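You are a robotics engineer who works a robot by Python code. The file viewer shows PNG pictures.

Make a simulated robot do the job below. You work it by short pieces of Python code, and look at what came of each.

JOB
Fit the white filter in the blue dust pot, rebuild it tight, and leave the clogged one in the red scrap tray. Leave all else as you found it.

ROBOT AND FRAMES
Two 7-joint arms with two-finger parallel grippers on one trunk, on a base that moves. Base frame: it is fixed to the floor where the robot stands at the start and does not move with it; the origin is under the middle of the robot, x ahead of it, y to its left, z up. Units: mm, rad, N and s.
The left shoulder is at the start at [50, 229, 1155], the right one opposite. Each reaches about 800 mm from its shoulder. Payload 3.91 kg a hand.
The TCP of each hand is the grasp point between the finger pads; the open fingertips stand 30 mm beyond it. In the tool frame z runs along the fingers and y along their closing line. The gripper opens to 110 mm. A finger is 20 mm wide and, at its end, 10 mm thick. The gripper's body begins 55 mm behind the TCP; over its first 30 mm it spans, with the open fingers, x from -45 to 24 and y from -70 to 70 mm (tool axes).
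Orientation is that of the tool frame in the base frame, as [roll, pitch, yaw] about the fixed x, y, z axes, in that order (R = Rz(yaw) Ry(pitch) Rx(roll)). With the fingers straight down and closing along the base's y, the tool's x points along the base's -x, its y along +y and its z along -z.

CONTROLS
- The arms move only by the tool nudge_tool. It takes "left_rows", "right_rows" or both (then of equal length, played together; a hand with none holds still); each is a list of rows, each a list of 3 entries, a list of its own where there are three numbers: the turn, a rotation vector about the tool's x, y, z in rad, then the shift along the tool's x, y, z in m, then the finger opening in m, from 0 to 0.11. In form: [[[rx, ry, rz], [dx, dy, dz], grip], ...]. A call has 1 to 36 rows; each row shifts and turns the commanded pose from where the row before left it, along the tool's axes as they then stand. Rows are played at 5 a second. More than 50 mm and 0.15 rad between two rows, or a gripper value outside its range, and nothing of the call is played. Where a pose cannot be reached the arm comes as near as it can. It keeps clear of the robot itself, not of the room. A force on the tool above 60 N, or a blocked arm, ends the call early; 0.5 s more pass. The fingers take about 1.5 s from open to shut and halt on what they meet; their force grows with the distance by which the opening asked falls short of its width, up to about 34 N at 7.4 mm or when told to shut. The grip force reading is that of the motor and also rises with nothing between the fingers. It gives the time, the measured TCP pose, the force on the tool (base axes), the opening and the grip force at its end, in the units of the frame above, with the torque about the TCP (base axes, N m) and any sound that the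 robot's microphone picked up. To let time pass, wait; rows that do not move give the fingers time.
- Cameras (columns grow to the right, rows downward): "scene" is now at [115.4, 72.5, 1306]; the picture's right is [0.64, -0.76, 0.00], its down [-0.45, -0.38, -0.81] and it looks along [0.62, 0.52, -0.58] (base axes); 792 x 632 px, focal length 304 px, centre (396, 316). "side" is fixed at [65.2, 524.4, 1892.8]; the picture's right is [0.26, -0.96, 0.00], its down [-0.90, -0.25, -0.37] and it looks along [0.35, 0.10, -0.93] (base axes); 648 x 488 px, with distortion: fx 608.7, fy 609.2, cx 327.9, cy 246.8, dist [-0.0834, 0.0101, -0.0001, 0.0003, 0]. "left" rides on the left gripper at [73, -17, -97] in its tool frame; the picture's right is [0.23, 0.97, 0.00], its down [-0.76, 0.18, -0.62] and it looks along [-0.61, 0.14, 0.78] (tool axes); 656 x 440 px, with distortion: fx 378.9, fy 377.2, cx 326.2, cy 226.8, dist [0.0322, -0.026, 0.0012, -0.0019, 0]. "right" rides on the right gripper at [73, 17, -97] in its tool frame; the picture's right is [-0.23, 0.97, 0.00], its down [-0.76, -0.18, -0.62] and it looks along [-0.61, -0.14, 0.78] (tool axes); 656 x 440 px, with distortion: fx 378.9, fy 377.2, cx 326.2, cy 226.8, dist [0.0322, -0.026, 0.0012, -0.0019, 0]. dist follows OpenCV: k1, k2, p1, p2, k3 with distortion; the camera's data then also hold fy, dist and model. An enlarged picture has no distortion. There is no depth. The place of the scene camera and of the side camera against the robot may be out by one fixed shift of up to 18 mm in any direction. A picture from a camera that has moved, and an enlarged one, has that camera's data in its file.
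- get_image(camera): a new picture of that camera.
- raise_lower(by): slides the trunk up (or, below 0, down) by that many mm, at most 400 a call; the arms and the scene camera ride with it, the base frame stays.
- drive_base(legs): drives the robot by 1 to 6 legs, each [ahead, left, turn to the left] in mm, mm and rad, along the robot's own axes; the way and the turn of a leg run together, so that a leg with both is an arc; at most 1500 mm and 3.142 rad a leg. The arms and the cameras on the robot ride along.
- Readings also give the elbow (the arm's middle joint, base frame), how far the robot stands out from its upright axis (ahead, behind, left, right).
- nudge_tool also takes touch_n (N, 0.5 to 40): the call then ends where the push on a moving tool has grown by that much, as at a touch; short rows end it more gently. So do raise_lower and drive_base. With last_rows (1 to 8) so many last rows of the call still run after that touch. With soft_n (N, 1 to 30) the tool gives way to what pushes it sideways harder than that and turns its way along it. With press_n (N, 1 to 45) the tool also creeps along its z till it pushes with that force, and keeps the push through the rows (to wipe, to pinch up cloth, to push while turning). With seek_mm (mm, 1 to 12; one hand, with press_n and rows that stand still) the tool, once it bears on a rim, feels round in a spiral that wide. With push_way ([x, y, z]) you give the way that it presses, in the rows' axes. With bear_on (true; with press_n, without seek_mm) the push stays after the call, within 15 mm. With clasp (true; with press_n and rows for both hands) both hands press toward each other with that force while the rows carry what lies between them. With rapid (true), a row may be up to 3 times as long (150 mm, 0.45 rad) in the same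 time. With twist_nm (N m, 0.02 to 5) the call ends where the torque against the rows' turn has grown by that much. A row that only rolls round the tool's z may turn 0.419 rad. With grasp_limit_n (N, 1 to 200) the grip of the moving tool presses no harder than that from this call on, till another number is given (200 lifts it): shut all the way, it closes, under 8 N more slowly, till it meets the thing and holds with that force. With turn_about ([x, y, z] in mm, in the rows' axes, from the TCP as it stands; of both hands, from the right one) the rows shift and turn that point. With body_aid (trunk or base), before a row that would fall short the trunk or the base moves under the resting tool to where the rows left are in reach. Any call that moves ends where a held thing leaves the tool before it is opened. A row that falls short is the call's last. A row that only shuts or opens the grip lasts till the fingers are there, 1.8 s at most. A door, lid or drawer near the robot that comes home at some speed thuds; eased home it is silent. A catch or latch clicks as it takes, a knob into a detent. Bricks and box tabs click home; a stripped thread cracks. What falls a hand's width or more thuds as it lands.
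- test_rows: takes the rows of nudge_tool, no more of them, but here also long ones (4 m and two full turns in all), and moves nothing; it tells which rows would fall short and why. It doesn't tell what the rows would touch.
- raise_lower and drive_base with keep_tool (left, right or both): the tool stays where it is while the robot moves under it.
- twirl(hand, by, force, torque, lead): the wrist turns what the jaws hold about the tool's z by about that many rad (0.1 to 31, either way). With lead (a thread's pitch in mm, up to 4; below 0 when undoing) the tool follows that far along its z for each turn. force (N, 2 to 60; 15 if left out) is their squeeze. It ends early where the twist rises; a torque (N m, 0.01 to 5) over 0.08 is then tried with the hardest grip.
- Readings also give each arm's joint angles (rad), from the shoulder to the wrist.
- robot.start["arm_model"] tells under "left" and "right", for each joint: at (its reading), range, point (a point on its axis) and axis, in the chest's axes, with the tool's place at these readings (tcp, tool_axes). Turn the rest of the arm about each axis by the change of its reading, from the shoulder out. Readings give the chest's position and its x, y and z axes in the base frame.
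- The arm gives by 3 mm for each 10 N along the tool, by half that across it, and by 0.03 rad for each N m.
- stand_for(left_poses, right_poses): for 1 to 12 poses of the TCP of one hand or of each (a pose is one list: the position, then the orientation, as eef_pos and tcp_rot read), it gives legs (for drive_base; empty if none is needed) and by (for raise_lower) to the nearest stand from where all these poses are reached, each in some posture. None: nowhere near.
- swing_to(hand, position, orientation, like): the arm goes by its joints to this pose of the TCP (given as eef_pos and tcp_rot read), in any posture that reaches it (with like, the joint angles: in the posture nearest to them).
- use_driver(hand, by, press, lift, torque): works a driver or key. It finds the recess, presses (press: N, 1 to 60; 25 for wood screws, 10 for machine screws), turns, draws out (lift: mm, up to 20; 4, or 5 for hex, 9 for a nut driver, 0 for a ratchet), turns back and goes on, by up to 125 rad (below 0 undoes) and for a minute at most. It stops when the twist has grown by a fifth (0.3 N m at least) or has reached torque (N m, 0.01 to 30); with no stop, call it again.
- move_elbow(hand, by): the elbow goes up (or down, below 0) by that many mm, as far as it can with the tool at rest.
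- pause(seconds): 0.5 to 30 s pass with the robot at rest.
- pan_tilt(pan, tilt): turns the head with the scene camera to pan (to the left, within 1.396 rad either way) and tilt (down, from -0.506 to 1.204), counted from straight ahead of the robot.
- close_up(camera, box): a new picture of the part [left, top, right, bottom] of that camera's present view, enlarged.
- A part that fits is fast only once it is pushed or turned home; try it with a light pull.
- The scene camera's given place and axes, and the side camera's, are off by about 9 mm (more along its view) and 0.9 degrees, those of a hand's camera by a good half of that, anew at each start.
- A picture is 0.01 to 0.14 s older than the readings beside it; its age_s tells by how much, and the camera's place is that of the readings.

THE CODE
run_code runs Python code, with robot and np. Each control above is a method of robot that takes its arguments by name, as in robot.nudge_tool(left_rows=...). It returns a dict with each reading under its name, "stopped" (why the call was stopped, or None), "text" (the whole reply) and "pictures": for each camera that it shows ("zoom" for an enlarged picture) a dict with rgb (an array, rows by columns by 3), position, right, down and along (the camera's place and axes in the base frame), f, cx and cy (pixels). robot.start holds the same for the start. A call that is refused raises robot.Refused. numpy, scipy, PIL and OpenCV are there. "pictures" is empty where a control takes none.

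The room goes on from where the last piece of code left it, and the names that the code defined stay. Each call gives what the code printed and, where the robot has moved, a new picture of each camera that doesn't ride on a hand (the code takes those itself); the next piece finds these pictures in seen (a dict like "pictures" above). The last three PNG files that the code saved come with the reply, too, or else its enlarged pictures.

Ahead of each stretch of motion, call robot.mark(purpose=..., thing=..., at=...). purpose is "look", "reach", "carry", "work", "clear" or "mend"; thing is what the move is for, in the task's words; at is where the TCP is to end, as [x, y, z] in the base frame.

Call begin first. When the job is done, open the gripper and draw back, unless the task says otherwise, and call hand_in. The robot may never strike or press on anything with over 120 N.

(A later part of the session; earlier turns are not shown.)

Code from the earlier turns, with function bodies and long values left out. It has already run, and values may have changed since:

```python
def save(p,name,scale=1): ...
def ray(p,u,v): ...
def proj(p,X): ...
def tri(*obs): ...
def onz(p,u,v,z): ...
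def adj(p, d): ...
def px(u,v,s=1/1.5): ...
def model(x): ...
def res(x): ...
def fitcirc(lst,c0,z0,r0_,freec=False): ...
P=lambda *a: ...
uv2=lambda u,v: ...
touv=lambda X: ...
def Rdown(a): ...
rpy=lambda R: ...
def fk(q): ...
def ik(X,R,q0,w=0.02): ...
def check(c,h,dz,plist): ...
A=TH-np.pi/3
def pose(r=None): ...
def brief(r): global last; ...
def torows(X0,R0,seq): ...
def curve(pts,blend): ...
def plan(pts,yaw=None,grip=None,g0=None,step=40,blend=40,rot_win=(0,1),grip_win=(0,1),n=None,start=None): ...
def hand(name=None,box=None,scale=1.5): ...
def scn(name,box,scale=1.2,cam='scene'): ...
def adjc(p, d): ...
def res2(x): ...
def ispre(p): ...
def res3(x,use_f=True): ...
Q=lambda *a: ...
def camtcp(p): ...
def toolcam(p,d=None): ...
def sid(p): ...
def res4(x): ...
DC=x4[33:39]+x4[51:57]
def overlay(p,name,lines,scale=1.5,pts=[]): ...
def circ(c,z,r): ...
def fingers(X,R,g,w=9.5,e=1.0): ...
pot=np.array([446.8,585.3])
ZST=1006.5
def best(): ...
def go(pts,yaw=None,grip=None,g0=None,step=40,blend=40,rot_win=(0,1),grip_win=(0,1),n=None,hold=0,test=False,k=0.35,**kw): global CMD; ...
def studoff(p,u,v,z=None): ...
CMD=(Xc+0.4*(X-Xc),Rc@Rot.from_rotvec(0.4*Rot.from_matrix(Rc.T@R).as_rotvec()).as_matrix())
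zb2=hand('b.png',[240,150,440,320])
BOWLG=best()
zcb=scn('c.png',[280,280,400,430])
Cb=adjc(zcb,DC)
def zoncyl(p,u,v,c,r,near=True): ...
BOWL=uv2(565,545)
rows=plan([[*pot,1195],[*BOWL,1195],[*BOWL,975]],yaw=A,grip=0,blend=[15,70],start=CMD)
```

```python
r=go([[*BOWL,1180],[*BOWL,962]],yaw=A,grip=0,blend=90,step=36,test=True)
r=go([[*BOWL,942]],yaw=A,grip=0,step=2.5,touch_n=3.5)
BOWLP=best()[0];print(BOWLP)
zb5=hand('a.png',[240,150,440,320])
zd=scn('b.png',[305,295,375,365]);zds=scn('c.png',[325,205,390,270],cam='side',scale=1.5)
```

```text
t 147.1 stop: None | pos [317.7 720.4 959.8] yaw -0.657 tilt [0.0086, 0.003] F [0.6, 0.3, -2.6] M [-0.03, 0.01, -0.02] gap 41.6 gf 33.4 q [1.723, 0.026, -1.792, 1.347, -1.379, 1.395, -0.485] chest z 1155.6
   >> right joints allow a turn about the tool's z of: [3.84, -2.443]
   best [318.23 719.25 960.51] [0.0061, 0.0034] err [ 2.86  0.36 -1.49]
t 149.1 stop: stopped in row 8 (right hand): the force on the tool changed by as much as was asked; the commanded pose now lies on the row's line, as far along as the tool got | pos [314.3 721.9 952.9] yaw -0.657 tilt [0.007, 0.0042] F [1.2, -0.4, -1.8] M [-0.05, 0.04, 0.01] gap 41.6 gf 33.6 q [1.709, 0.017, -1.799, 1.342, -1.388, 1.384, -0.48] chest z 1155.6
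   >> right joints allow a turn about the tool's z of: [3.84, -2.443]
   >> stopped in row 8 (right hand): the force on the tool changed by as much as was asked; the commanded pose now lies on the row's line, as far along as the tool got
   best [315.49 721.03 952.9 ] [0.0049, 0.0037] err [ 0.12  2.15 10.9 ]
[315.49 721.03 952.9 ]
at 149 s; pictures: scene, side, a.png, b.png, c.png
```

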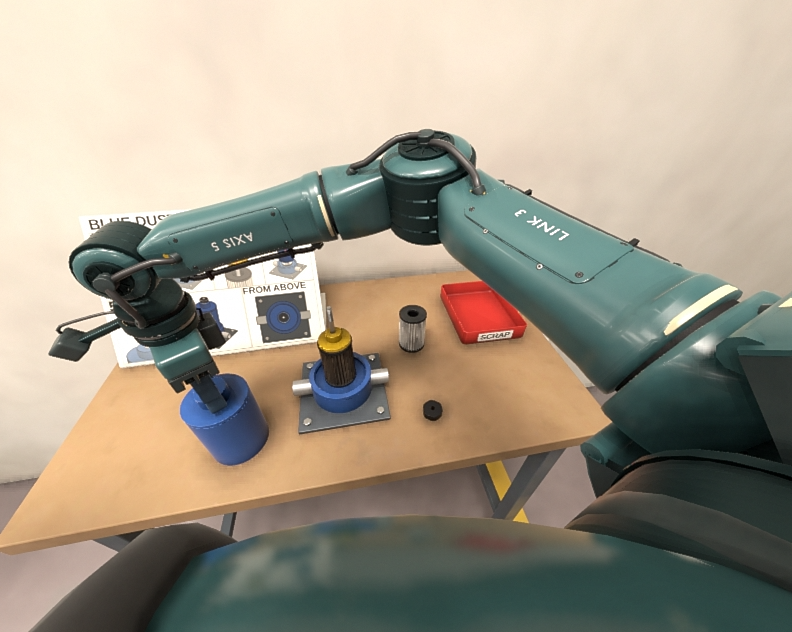

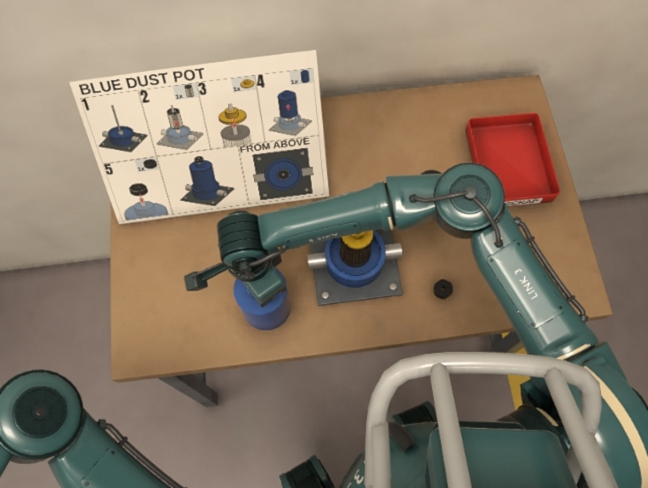

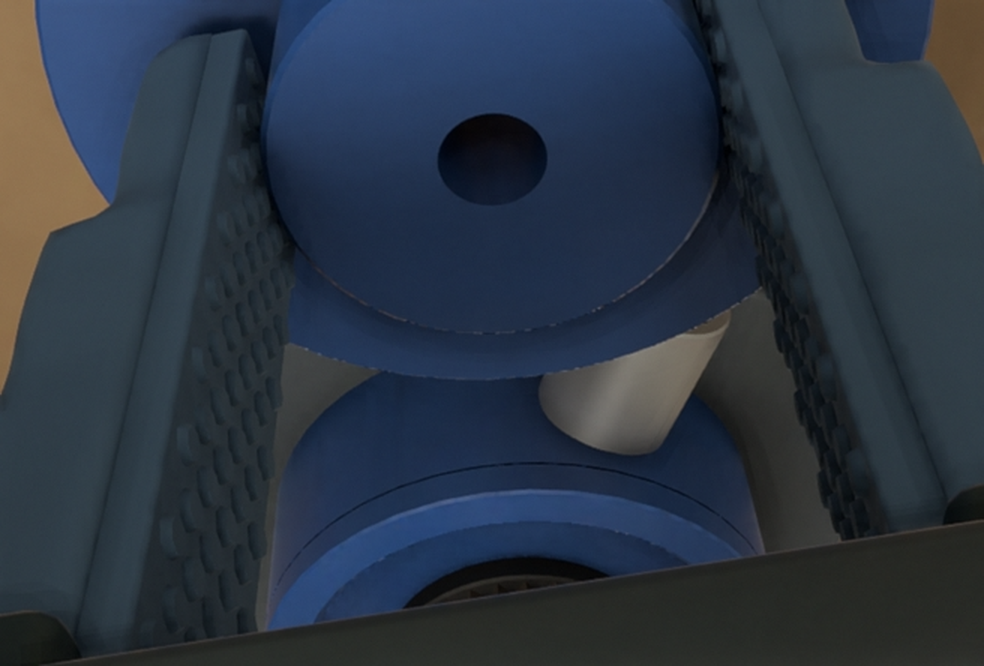

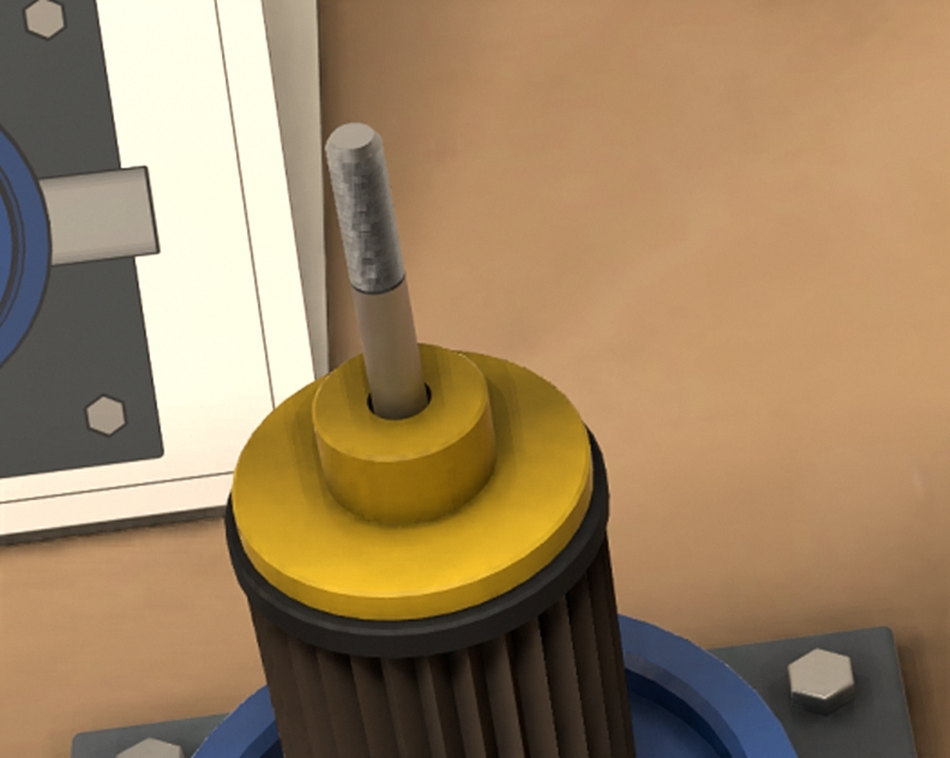

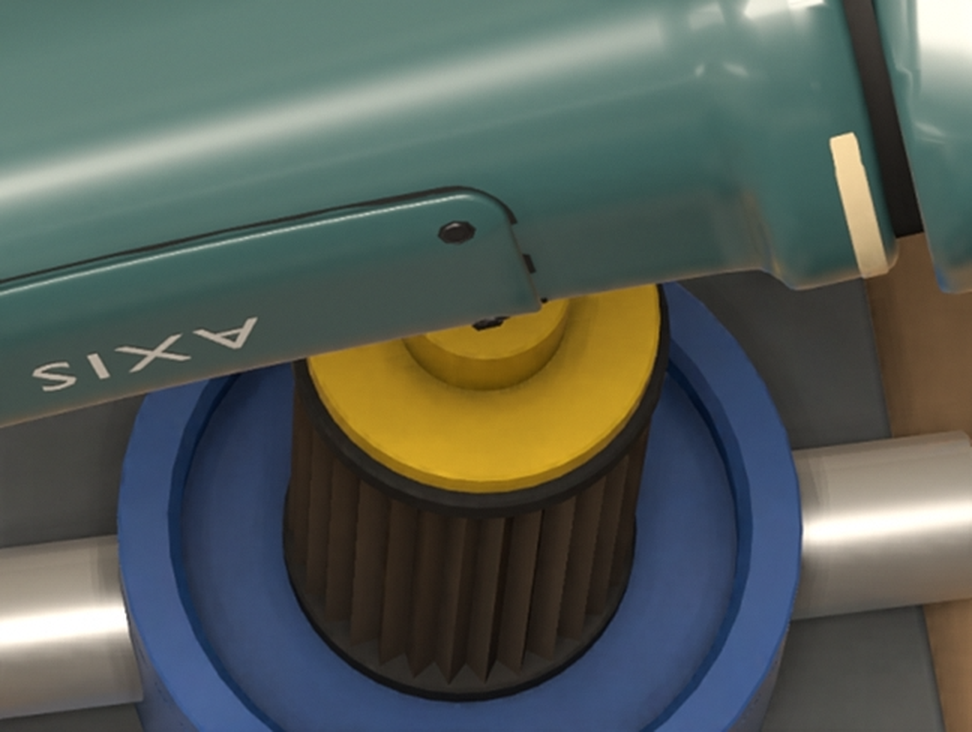

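```python
Cd=adjc(zd,DC)
print('stud px',(proj(Cd,np.r_[pot,ZST])+.5)*1.2,'seen (353,137)')
o_,d_=ray(Cd,*px(353,137,1/1.2));sh=np.r_[pot,ZST]-(o_+d_*((np.r_[pot,ZST]-o_)@d_));print(sh);Cd['position']=Cd['position']+sh
print('hub top',fitcirc([(Cd,Q((313,410),(488,393),(395,461),(420,344)))],pot,955,13))
print('hub bottom',fitcirc([(Cd,Q((323,470),(495,455),(400,523)))],pot,945,13))
print('disc top',fitcirc([(Cd,Q((232,480),(590,460),(400,596),(470,352)))],pot,940,27))
print('filter top',fitcirc([(Cd,Q((224,515),(608,485),(400,630)))],pot,940,28))
print('cap bottom',zoncyl(Cd,*px(400,657,1/1.2),pot,28.8),'disc bottom',zoncyl(Cd,*px(400,619,1/1.2),pot,27),'thread end',zoncyl(Cd,*px(378,292,1/1.2),pot,4))
print('hole',fitcirc([(Cd,Q((367,403),(432,397),(400,418)))],pot,955,5))
```

```text
stud px [[354.18 138.49]] seen (353,137)
[-0.05 -0.1  -0.12]
hub top (array([956.23,  12.85]), array([-0. ,  0.1, -0. , -0. ]))
hub bottom (array([943.69,  12.91]), array([ 0.2, -0.3,  0.1]))
disc top (array([942.41,  26.82]), array([ 0.1,  0. , -0.1, -0.1]))
filter top (array([937.51,  28.94]), array([-0.1,  0.2, -0.1]))
cap bottom [418.9  578.14 931.7 ] disc bottom [420.8  578.01 937.86] thread end [443.09 583.79 981.3 ]
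hole (array([957.31,   4.84]), array([-0. ,  0.1, -0. ]))
at 149 s; pictures: none, as the robot has not moved
```

```python
robot.mark(purpose='clear',thing='blue bowl of the dust pot',at=[*map(float,BOWLP)])
brief(robot.nudge_tool(right_rows=[[[0,0,0],[0,0,0],0.056]]))
zb6=hand('a.png',[240,150,440,320]);BOWLP=best()[0];print(BOWLP)
robot.mark(purpose='reach',thing='yellow disc',at=[*map(float,pot),975])
B=BOWLP[:2]
go([[*B,1060],[*pot,1065],[*pot,1003]],yaw=A,grip=42,g0=56,blend=[65,40],grip_win=(.25,.7),test=True)
zd1=hand('b.png',[240,130,440,300])
```

```text
t 149.7 stop: None | pos [314.4 722.1 953. ] yaw -0.666 tilt [0.0042, 0.0038] F [-0.6, 0.2, -0.1] M [-0.01, 0.01, 0.01] gap 56.6 gf 0.1 q [1.709, 0.017, -1.799, 1.34, -1.388, 1.384, -0.471] chest z 1155.7
   >> right joints allow a turn about the tool's z of: [3.84, -2.443]
[316.01 721.   952.68]
t 152.5 stop: None | pos [ 448.   583.3 1002.1] yaw -0.666 tilt [-0.0049, 0.0018] F [0.9, -0.4, -0.4] M [-0.02, -0.02, 0.0] gap 42.0 gf 0.1 q [1.796, 0.586, -1.754, 1.696, -1.388, 1.491, -0.677] chest z 1156.1
   >> right joints allow a turn about the tool's z of: [4.014, -2.269]
   best [ 447.73  583.04 1003.11] [-0.0055, 0.0016] err [ 0.93 -2.26  0.11]
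at 153 s; pictures: scene, side, a.png, b.png
```

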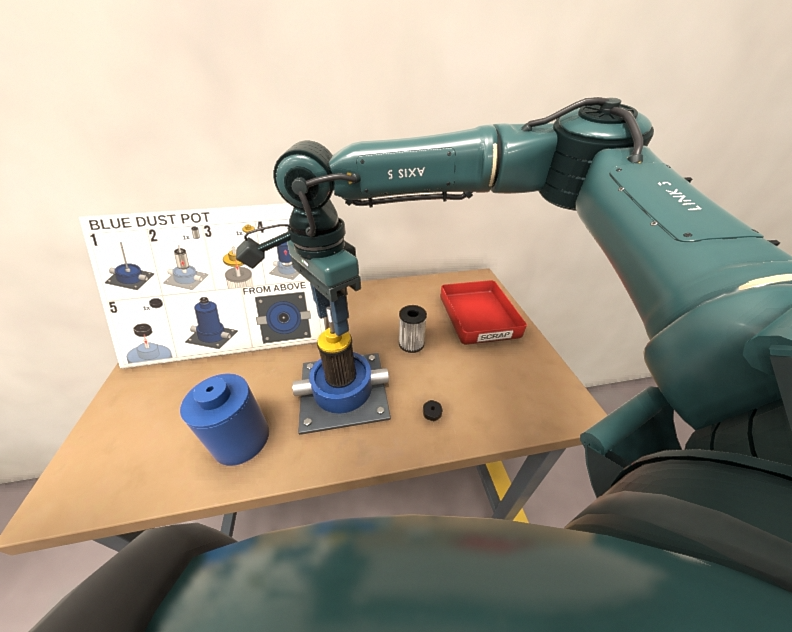

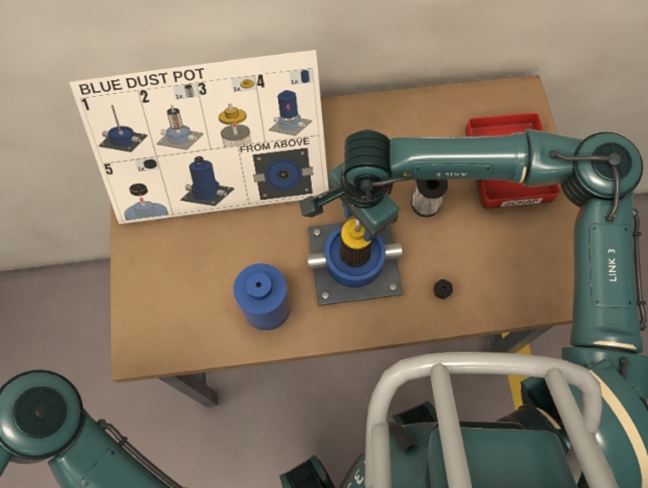

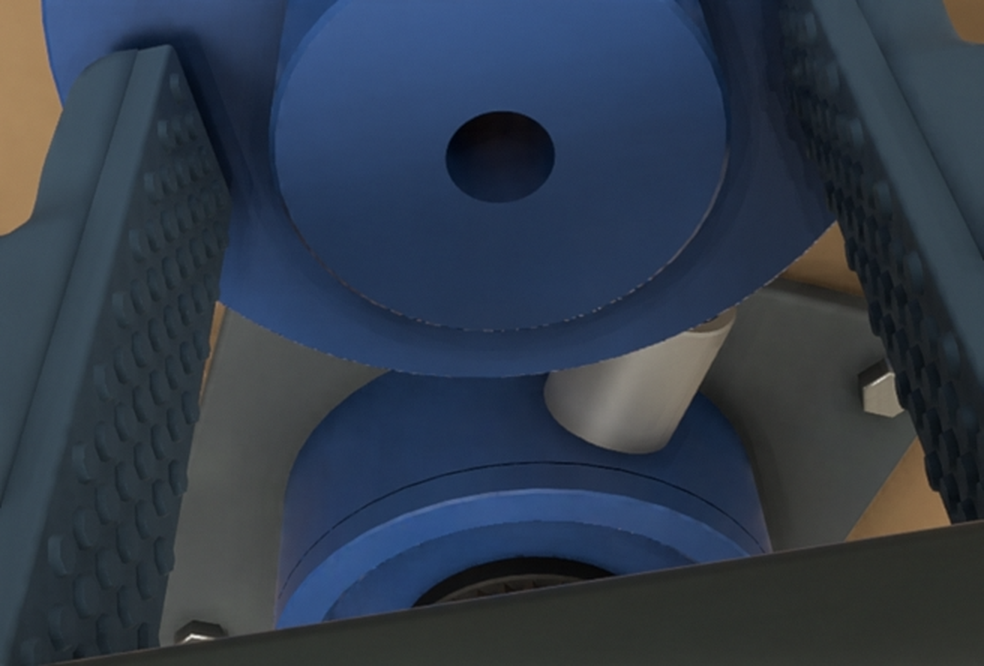

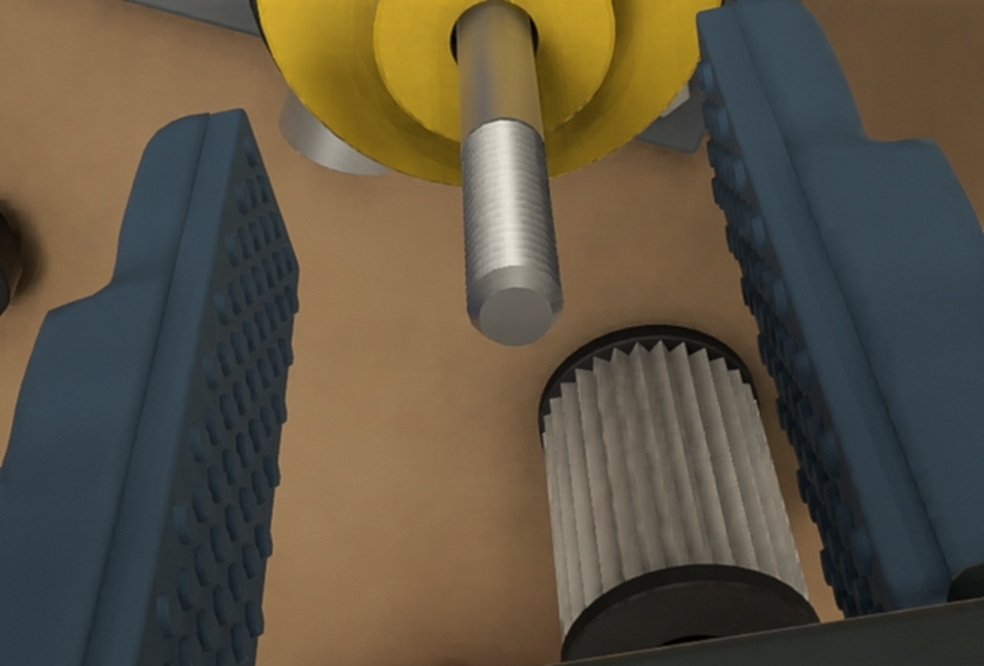

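```python
studoff(zd1,516,316)
X,R=best();Xc,Rc=CMD
CMD=(Xc+0.25*(X-Xc),Rc)
go([[*pot,975]],yaw=A,grip=36,g0=42,step=10)
zd2=hand('a.png',[240,130,440,300])
```

```text
stud in tool [ 3.66  2.08 -3.39] -> base [ 446.15  586.93 1006.51]
t 154.4 stop: None | pos [446.7 585.2 973.7] yaw -0.658 tilt [0.0018, 0.0006] F [0.2, 0.8, 0.5] M [-0.01, -0.02, -0.02] gap 36.6 gf 0.0 q [1.745, 0.578, -1.778, 1.7, -1.442, 1.442, -0.672] chest z 1156.1
   >> right joints allow a turn about the tool's z of: [3.665, -2.269]
   best [447.46 584.54 973.62] [0.0015, 0.0011] err [ 0.66 -0.76 -1.38]
at 154 s; pictures: scene, side, a.png
```

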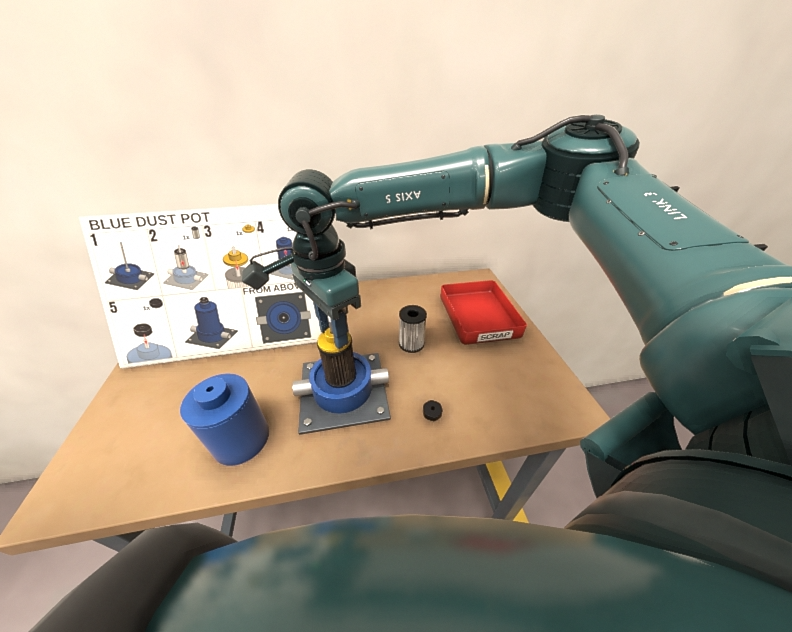

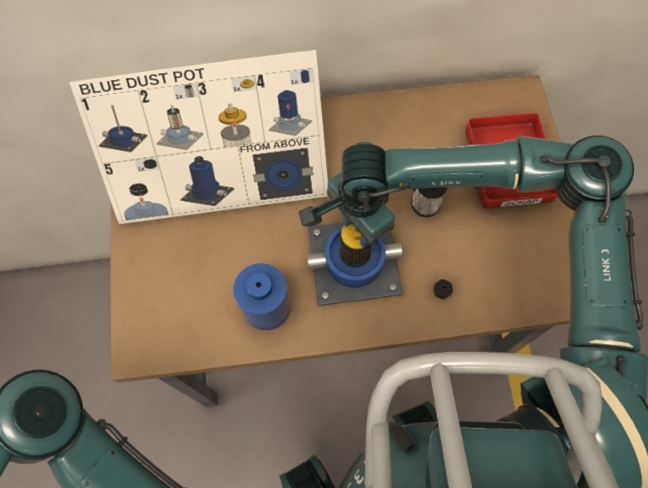

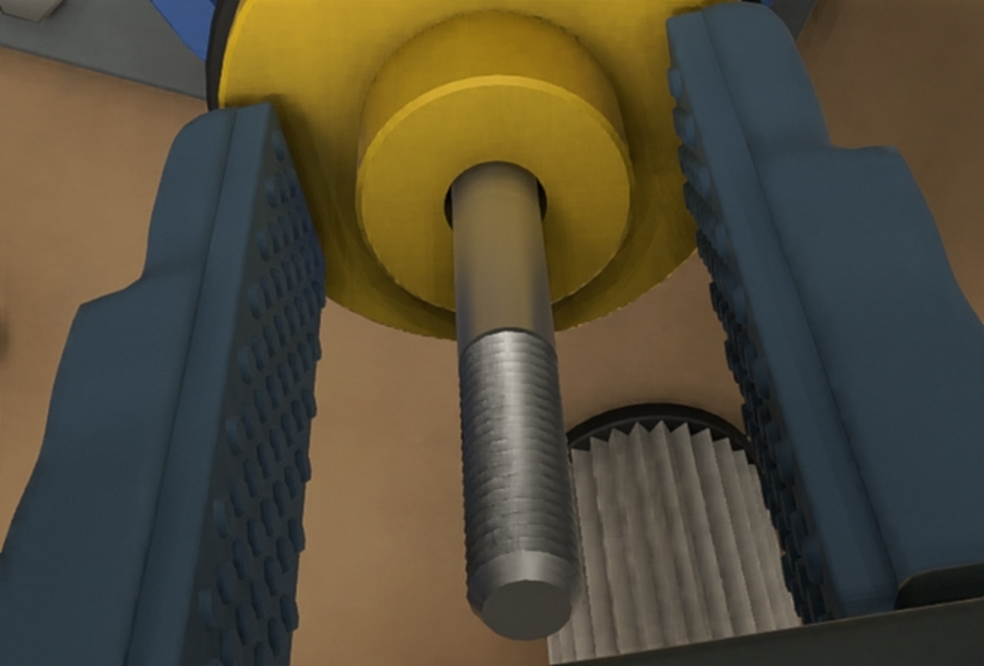

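```python
studoff(zd2,526,610);print('hole',onz(toolcam(zd2),*px(495,206),973.6-956.4))
robot.mark(purpose='carry',thing='yellow disc',at=[*map(float,pot),1060])
brief(robot.nudge_tool(right_rows=[[[0,0,0],[0,0,0],0.0]],grasp_limit_n=22))
zd3=hand('a.png',[240,130,440,300]);DISCG=best();print(DISCG[0])
r=go([[*pot,1060]],yaw=A,grip=0,step=12)
zd4=hand('b.png',[240,130,440,300]);zd5=scn('c.png',[295,275,385,385])
```

```text
stud in tool [  1.94   0.92 -32.88] -> base [ 446.44  586.42 1006.5 ]
hole [ 1.23  0.69 17.2 ]
t 155.4 stop: None | pos [446.7 585.2 973.7] yaw -0.658 tilt [0.0018, 0.0006] F [0.6, 0.0, 0.0] M [0.01, 0.0, -0.06] gap 25.0 gf 19.3 q [1.745, 0.578, -1.778, 1.7, -1.442, 1.442, -0.672] chest z 1156.1
   >> right joints allow a turn about the tool's z of: [3.665, -2.269]
[447.38 584.54 973.69]
t 157.9 stop: None | pos [ 445.5  584.4 1061.3] yaw -0.658 tilt [0.0018, 0.0006] F [-0.2, 0.0, 0.2] M [0.01, 0.02, -0.01] gap 25.0 gf 19.0 q [1.881, 0.571, -1.698, 1.66, -1.309, 1.592, -0.696] chest z 1157.8
   >> right joints allow a turn about the tool's z of: [4.014, -2.269]
   best [ 446.53  583.56 1061.5 ] [0.0016, 0.0002] err [-0.27 -1.74  1.5 ]
at 158 s; pictures: scene, side, a.png, b.png, c.png
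```

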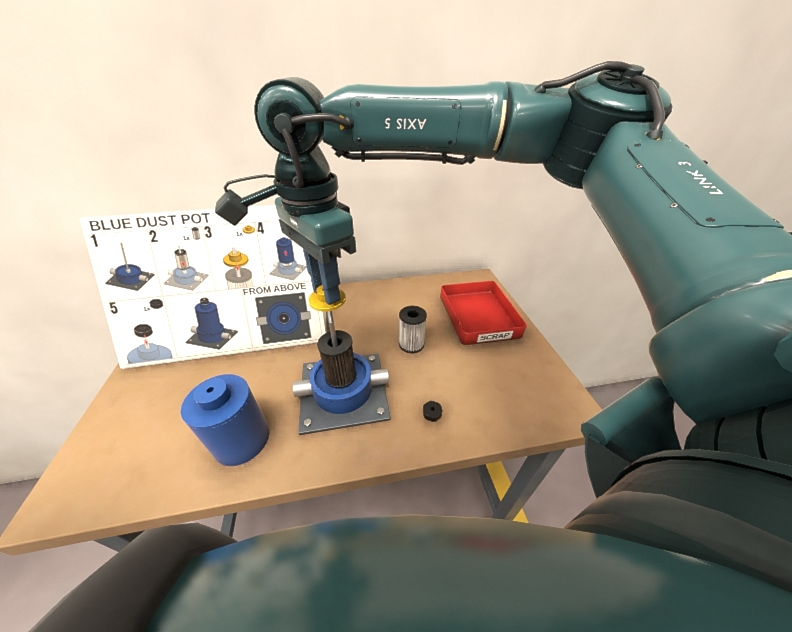

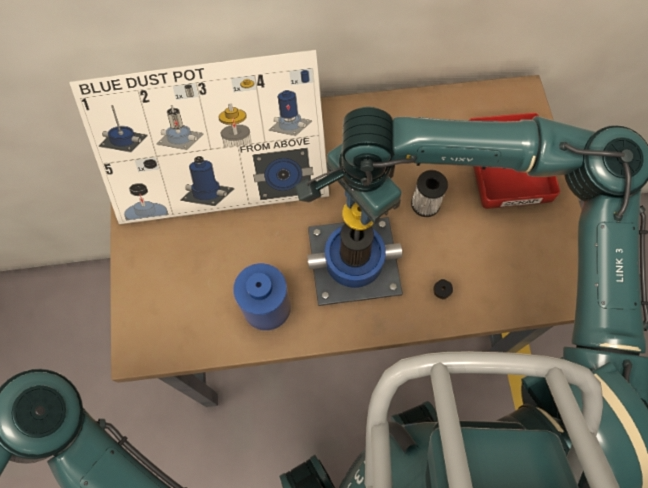

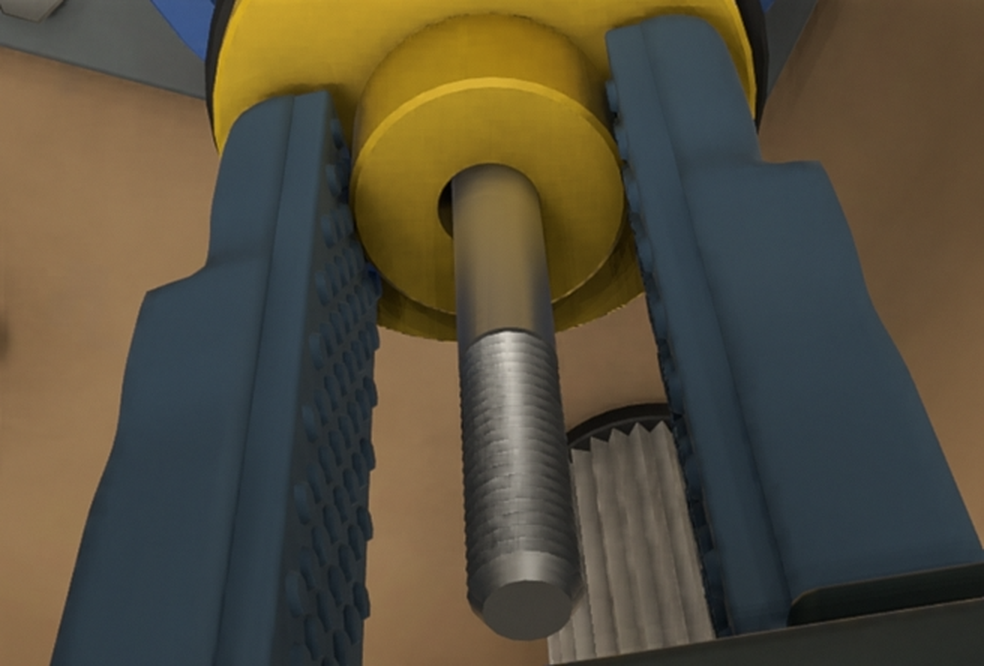

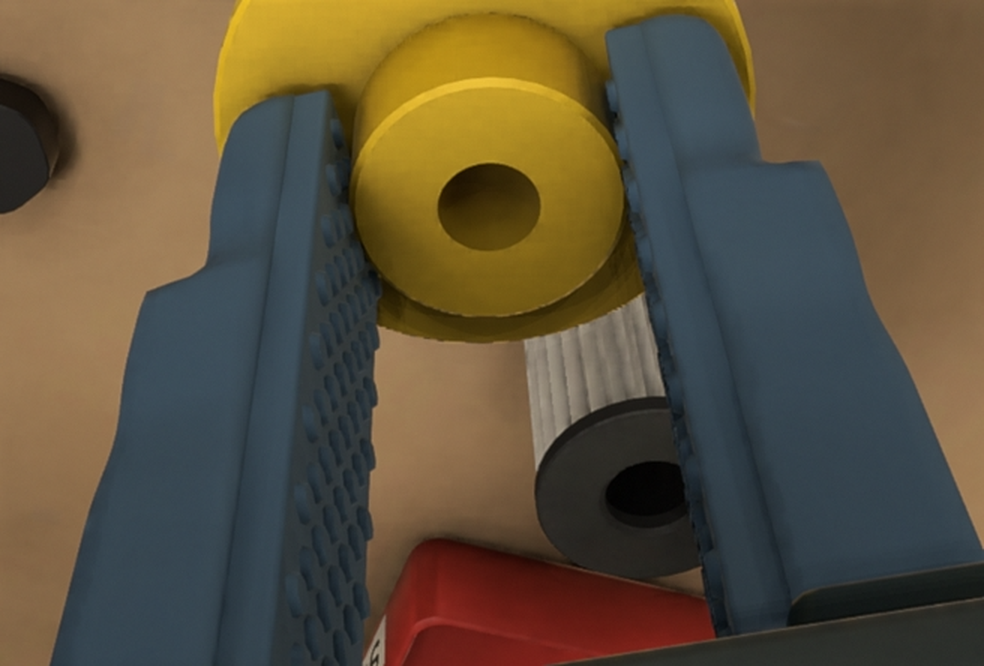

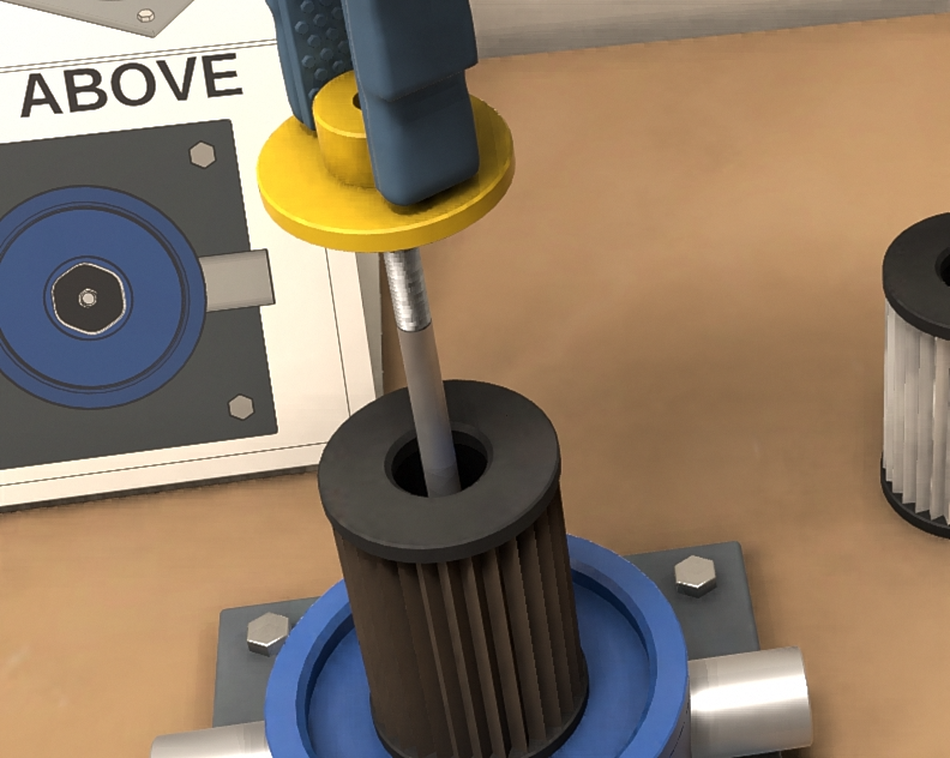

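```python
DISC=uv2(595,130);print(DISC)
robot.mark(purpose='carry',thing='yellow disc',at=[*map(float,DISC),838])
go([[*(pot+[3,-12]),1072],[*DISC,1030],[*DISC,856]],yaw=A,grip=0,blend=[10,100],test=True)
r=go([[*DISC,830]],yaw=A,grip=0,step=3,touch_n=2.5)
zd6=hand('a.png',[240,130,440,300]);scn('b.png',[410,330,530,440])
```

```text
[500.9  346.45]
t 160.8 stop: None | pos [499.8 346.  854.6] yaw -0.663 tilt [-0.0018, -0.0006] F [0.5, 0.1, 0.0] M [-0.03, 0.0, -0.01] gap 25.0 gf 19.1 q [1.595, 1.328, -1.993, 2.082, -1.77, 1.222, -0.976] chest z 1157.0
   >> right joints allow a turn about the tool's z of: [4.014, -1.92]
   best [498.87 345.92 854.4 ] [-0.0023, 0.0004] err [-2.02 -0.53 -1.6 ]
t 163.1 stop: stopped in row 9 (right hand): the force on the tool changed by as much as was asked; the commanded pose now lies on the row's line, as far along as the tool got | pos [500.3 347.  838.7] yaw -0.663 tilt [-0.0018, -0.0006] F [-0.2, -0.7, 0.8] M [0.01, -0.01, 0.0] gap 25.0 gf 19.5 q [1.555, 1.309, -2.004, 2.058, -1.796, 1.182, -0.972] chest z 1157.0
   >> right joints allow a turn about the tool's z of: [4.014, -1.92]
   >> stopped in row 9 (right hand): the force on the tool changed by as much as was asked; the commanded pose now lies on the row's line, as far along as the tool got
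   best [500.37 346.05 838.1 ] [-0.0013, -0.0008] err [-0.53 -0.4   8.1 ]
at 163 s; pictures: scene, side, a.png, b.png
```

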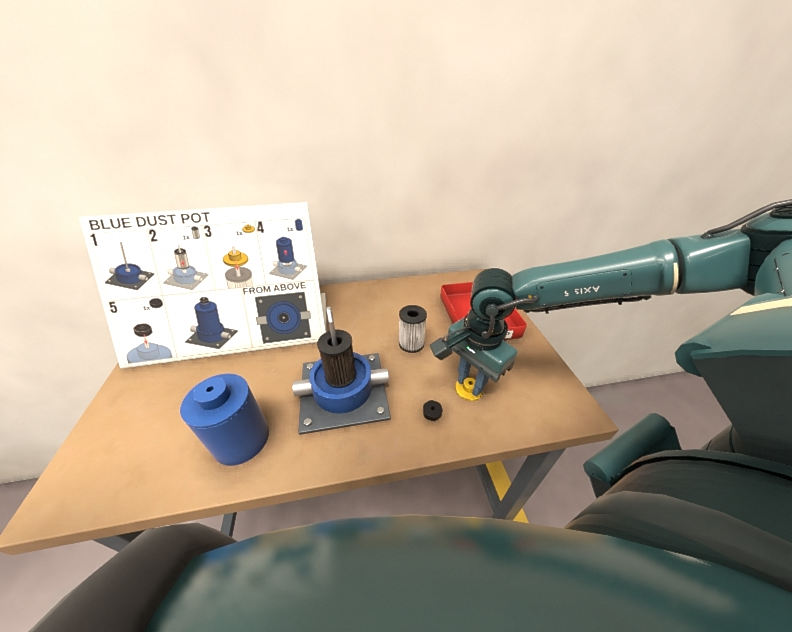

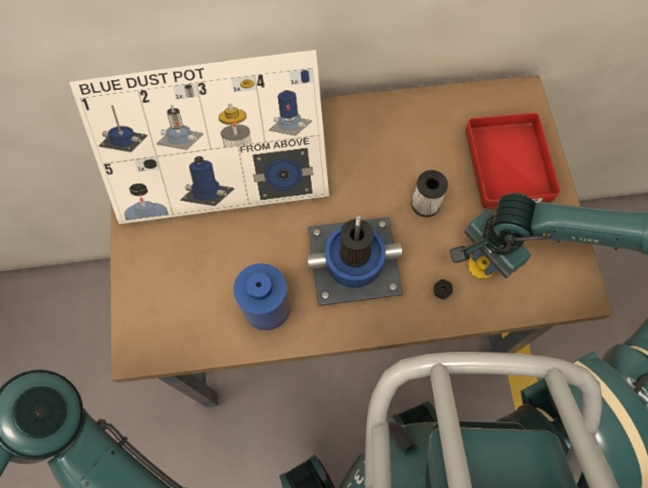

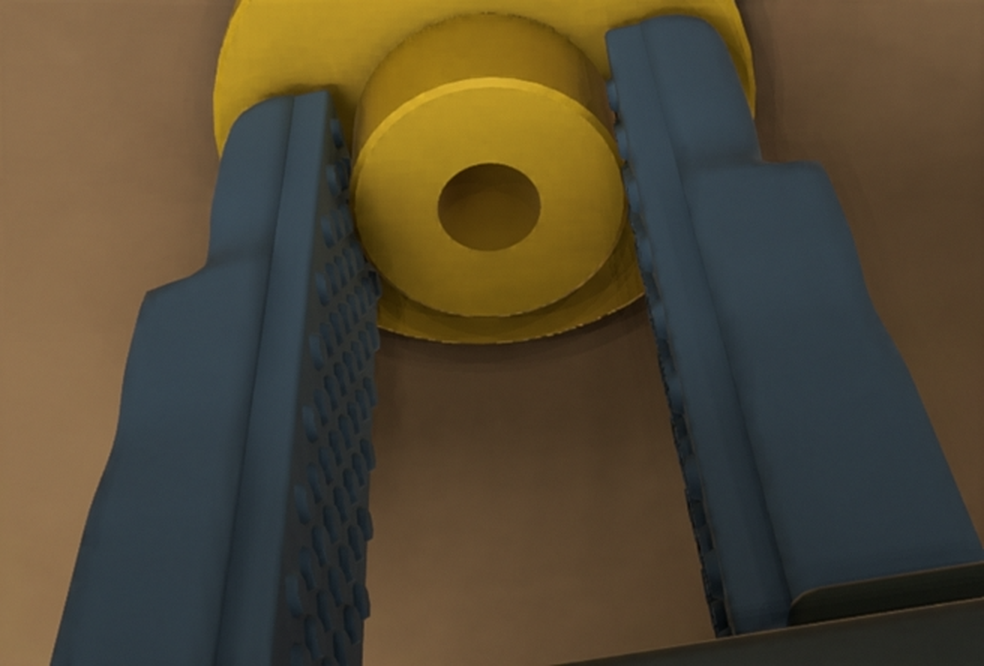

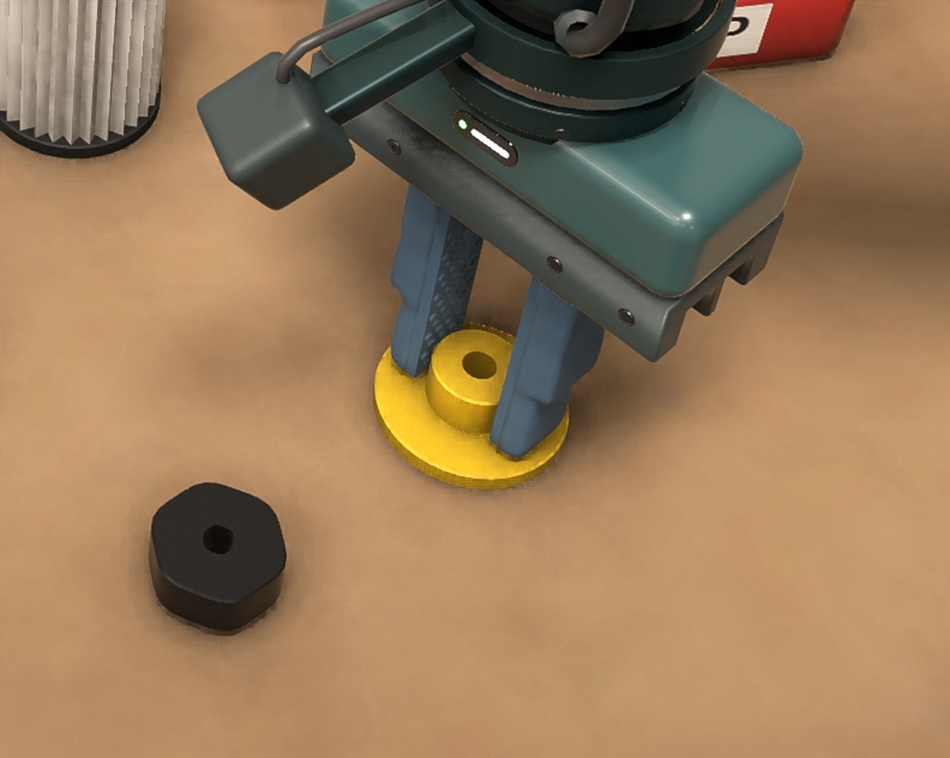

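```python
robot.mark(purpose='clear',thing='yellow disc',at=[*map(float,CMD[0])])
brief(robot.nudge_tool(right_rows=[[[0,0,0],[0,0,0],0.040]]))
zd7=hand('a.png',[240,130,440,300]);DISCP=best()[0];print(DISCP)
robot.mark(purpose='reach',thing='clogged filter',at=[*map(float,pot),957])
Dp=DISCP[:2]
go([[*Dp,1050],[*pot,1068],[*pot,990]],yaw=A,grip=74,g0=40,blend=[110,45],grip_win=(.15,.7),test=True)
zo1=hand('b.png')
```

```text
t 163.6 stop: None | pos [500.3 346.9 838.6] yaw -0.663 tilt [-0.0018, -0.0006] F [0.5, -0.3, 0.0] M [0.01, -0.02, 0.0] gap 39.7 gf 0.0 q [1.555, 1.309, -2.004, 2.058, -1.796, 1.182, -0.972] chest z 1157.0
   >> right joints allow a turn about the tool's z of: [4.014, -1.92]
[500.35 346.01 838.07]
t 167.1 stop: None | pos [446.7 586.1 991.5] yaw -0.654 tilt [0.0026, -0.0015] F [-0.7, 0.1, 0.1] M [-0.02, -0.01, 0.0] gap 73.7 gf 0.0 q [1.77, 0.578, -1.754, 1.696, -1.415, 1.48, -0.677] chest z 1155.2
   >> right joints allow a turn about the tool's z of: [3.665, -2.269]
   best [446.65 584.66 990.43] [0.0018, -0.0003] err [-0.15 -0.64  0.43]
at 167 s; pictures: scene, side, a.png, b.png
```

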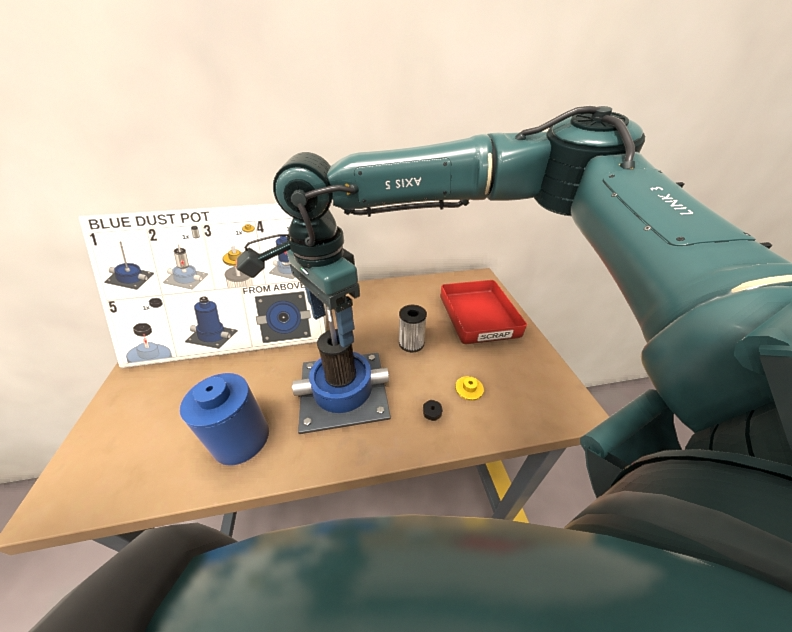

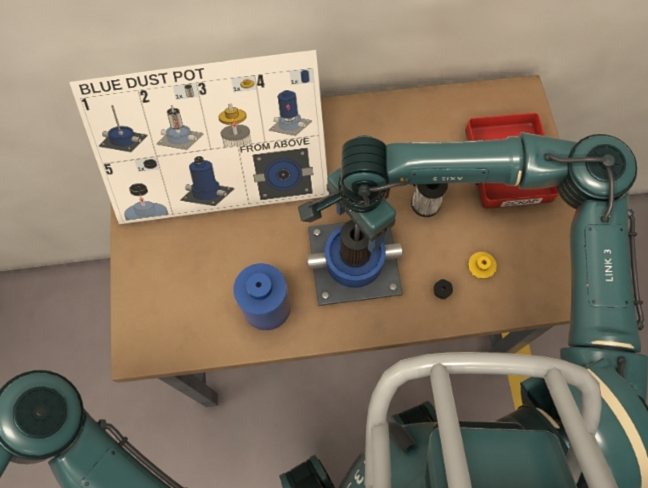

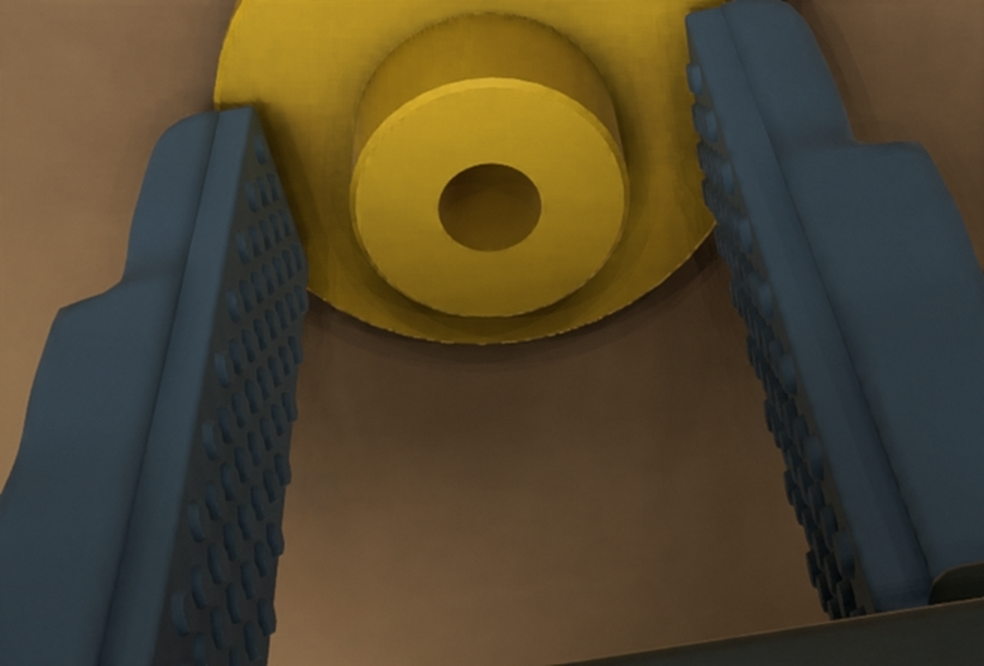

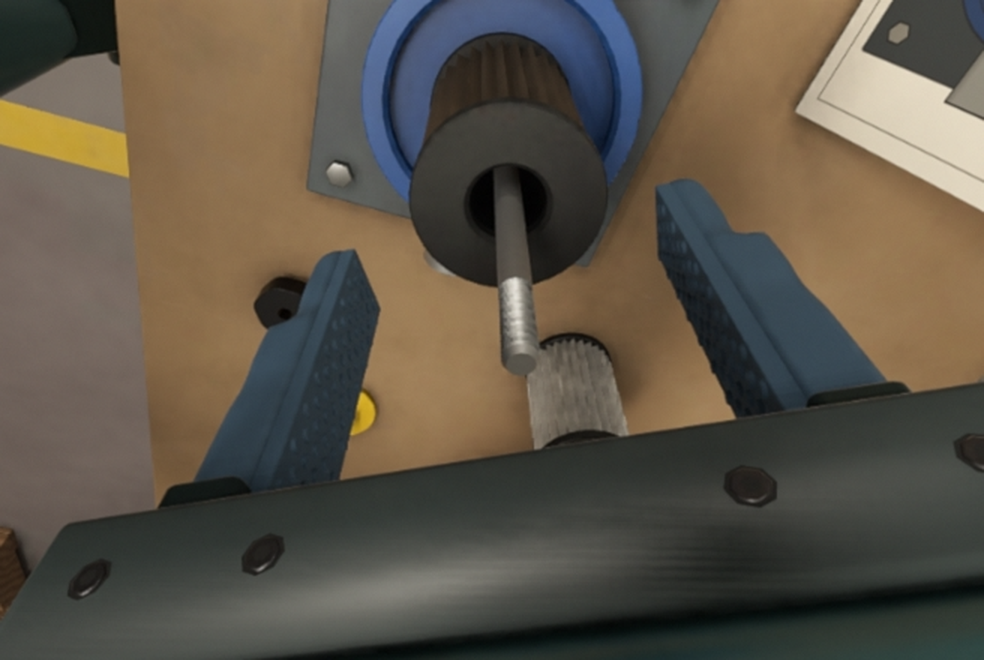

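```python
studoff(zo1,519,364)
pot=np.array([446.6,585.8])
r=go([[*pot,957.5]],yaw=A,grip=68,g0=74,step=6,touch_n=4)
if not r['stopped']:
    robot.mark(purpose='carry',thing='clogged filter',at=[*map(float,pot),1135])
    zo2=hand(None)
    brief(robot.nudge_tool(right_rows=[[[0,0,0],[0,0,0],0.0]],grasp_limit_n=28))
    zo3=hand('a.png');FILG=best();print(FILG[0])
    r=go([[*pot,985]],yaw=A,grip=0,step=5,touch_n=20,hold=2)
    zo4=hand('b.png');zo5=scn('c.png',[285,290,395,420])
```

```text
stud in tool [  1.78   0.98 -16.07] -> base [ 445.8   586.52 1006.5 ]
t 169.5 stop: None | pos [446.6 586.7 956.9] yaw -0.654 tilt [0.0014, -0.0031] F [0.5, -0.7, -0.5] M [-0.02, -0.04, 0.0] gap 68.6 gf 0.1 q [1.71, 0.571, -1.78, 1.693, -1.468, 1.428, -0.672] chest z 1155.2
   >> right joints allow a turn about the tool's z of: [3.665, -2.269]
   best [447.66 586.23 958.15] [-0.0005, -0.0036] err [1.06 0.43 0.65]
t 170.2 stop: None | pos [446.7 586.6 957.1] yaw -0.653 tilt [-0.0012, 0.0001] F [-0.5, -0.7, 0.3] M [0.0, 0.0, 0.02] gap 57.2 gf 26.1 q [1.71, 0.574, -1.778, 1.696, -1.47, 1.424, -0.672] chest z 1155.2
   >> right joints allow a turn about the tool's z of: [3.665, -2.269]
[446.27 586.17 957.86]
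t 172.4 stop: None | pos [445.4 586.3 984.2] yaw -0.653 tilt [-0.0012, 0.0001] F [-0.6, 0.8, -0.8] M [-0.06, 0.03, -0.01] gap 57.2 gf 25.8 q [1.751, 0.578, -1.747, 1.698, -1.429, 1.473, -0.675] chest z 1155.2
   >> right joints allow a turn about the tool's z of: [3.665, -2.269]
   best [446.12 586.52 986.11] [-0.0028, 0.0025] err [-0.48  0.72  1.11]
at 172 s; pictures: scene, side, a.png, b.png, c.png
```

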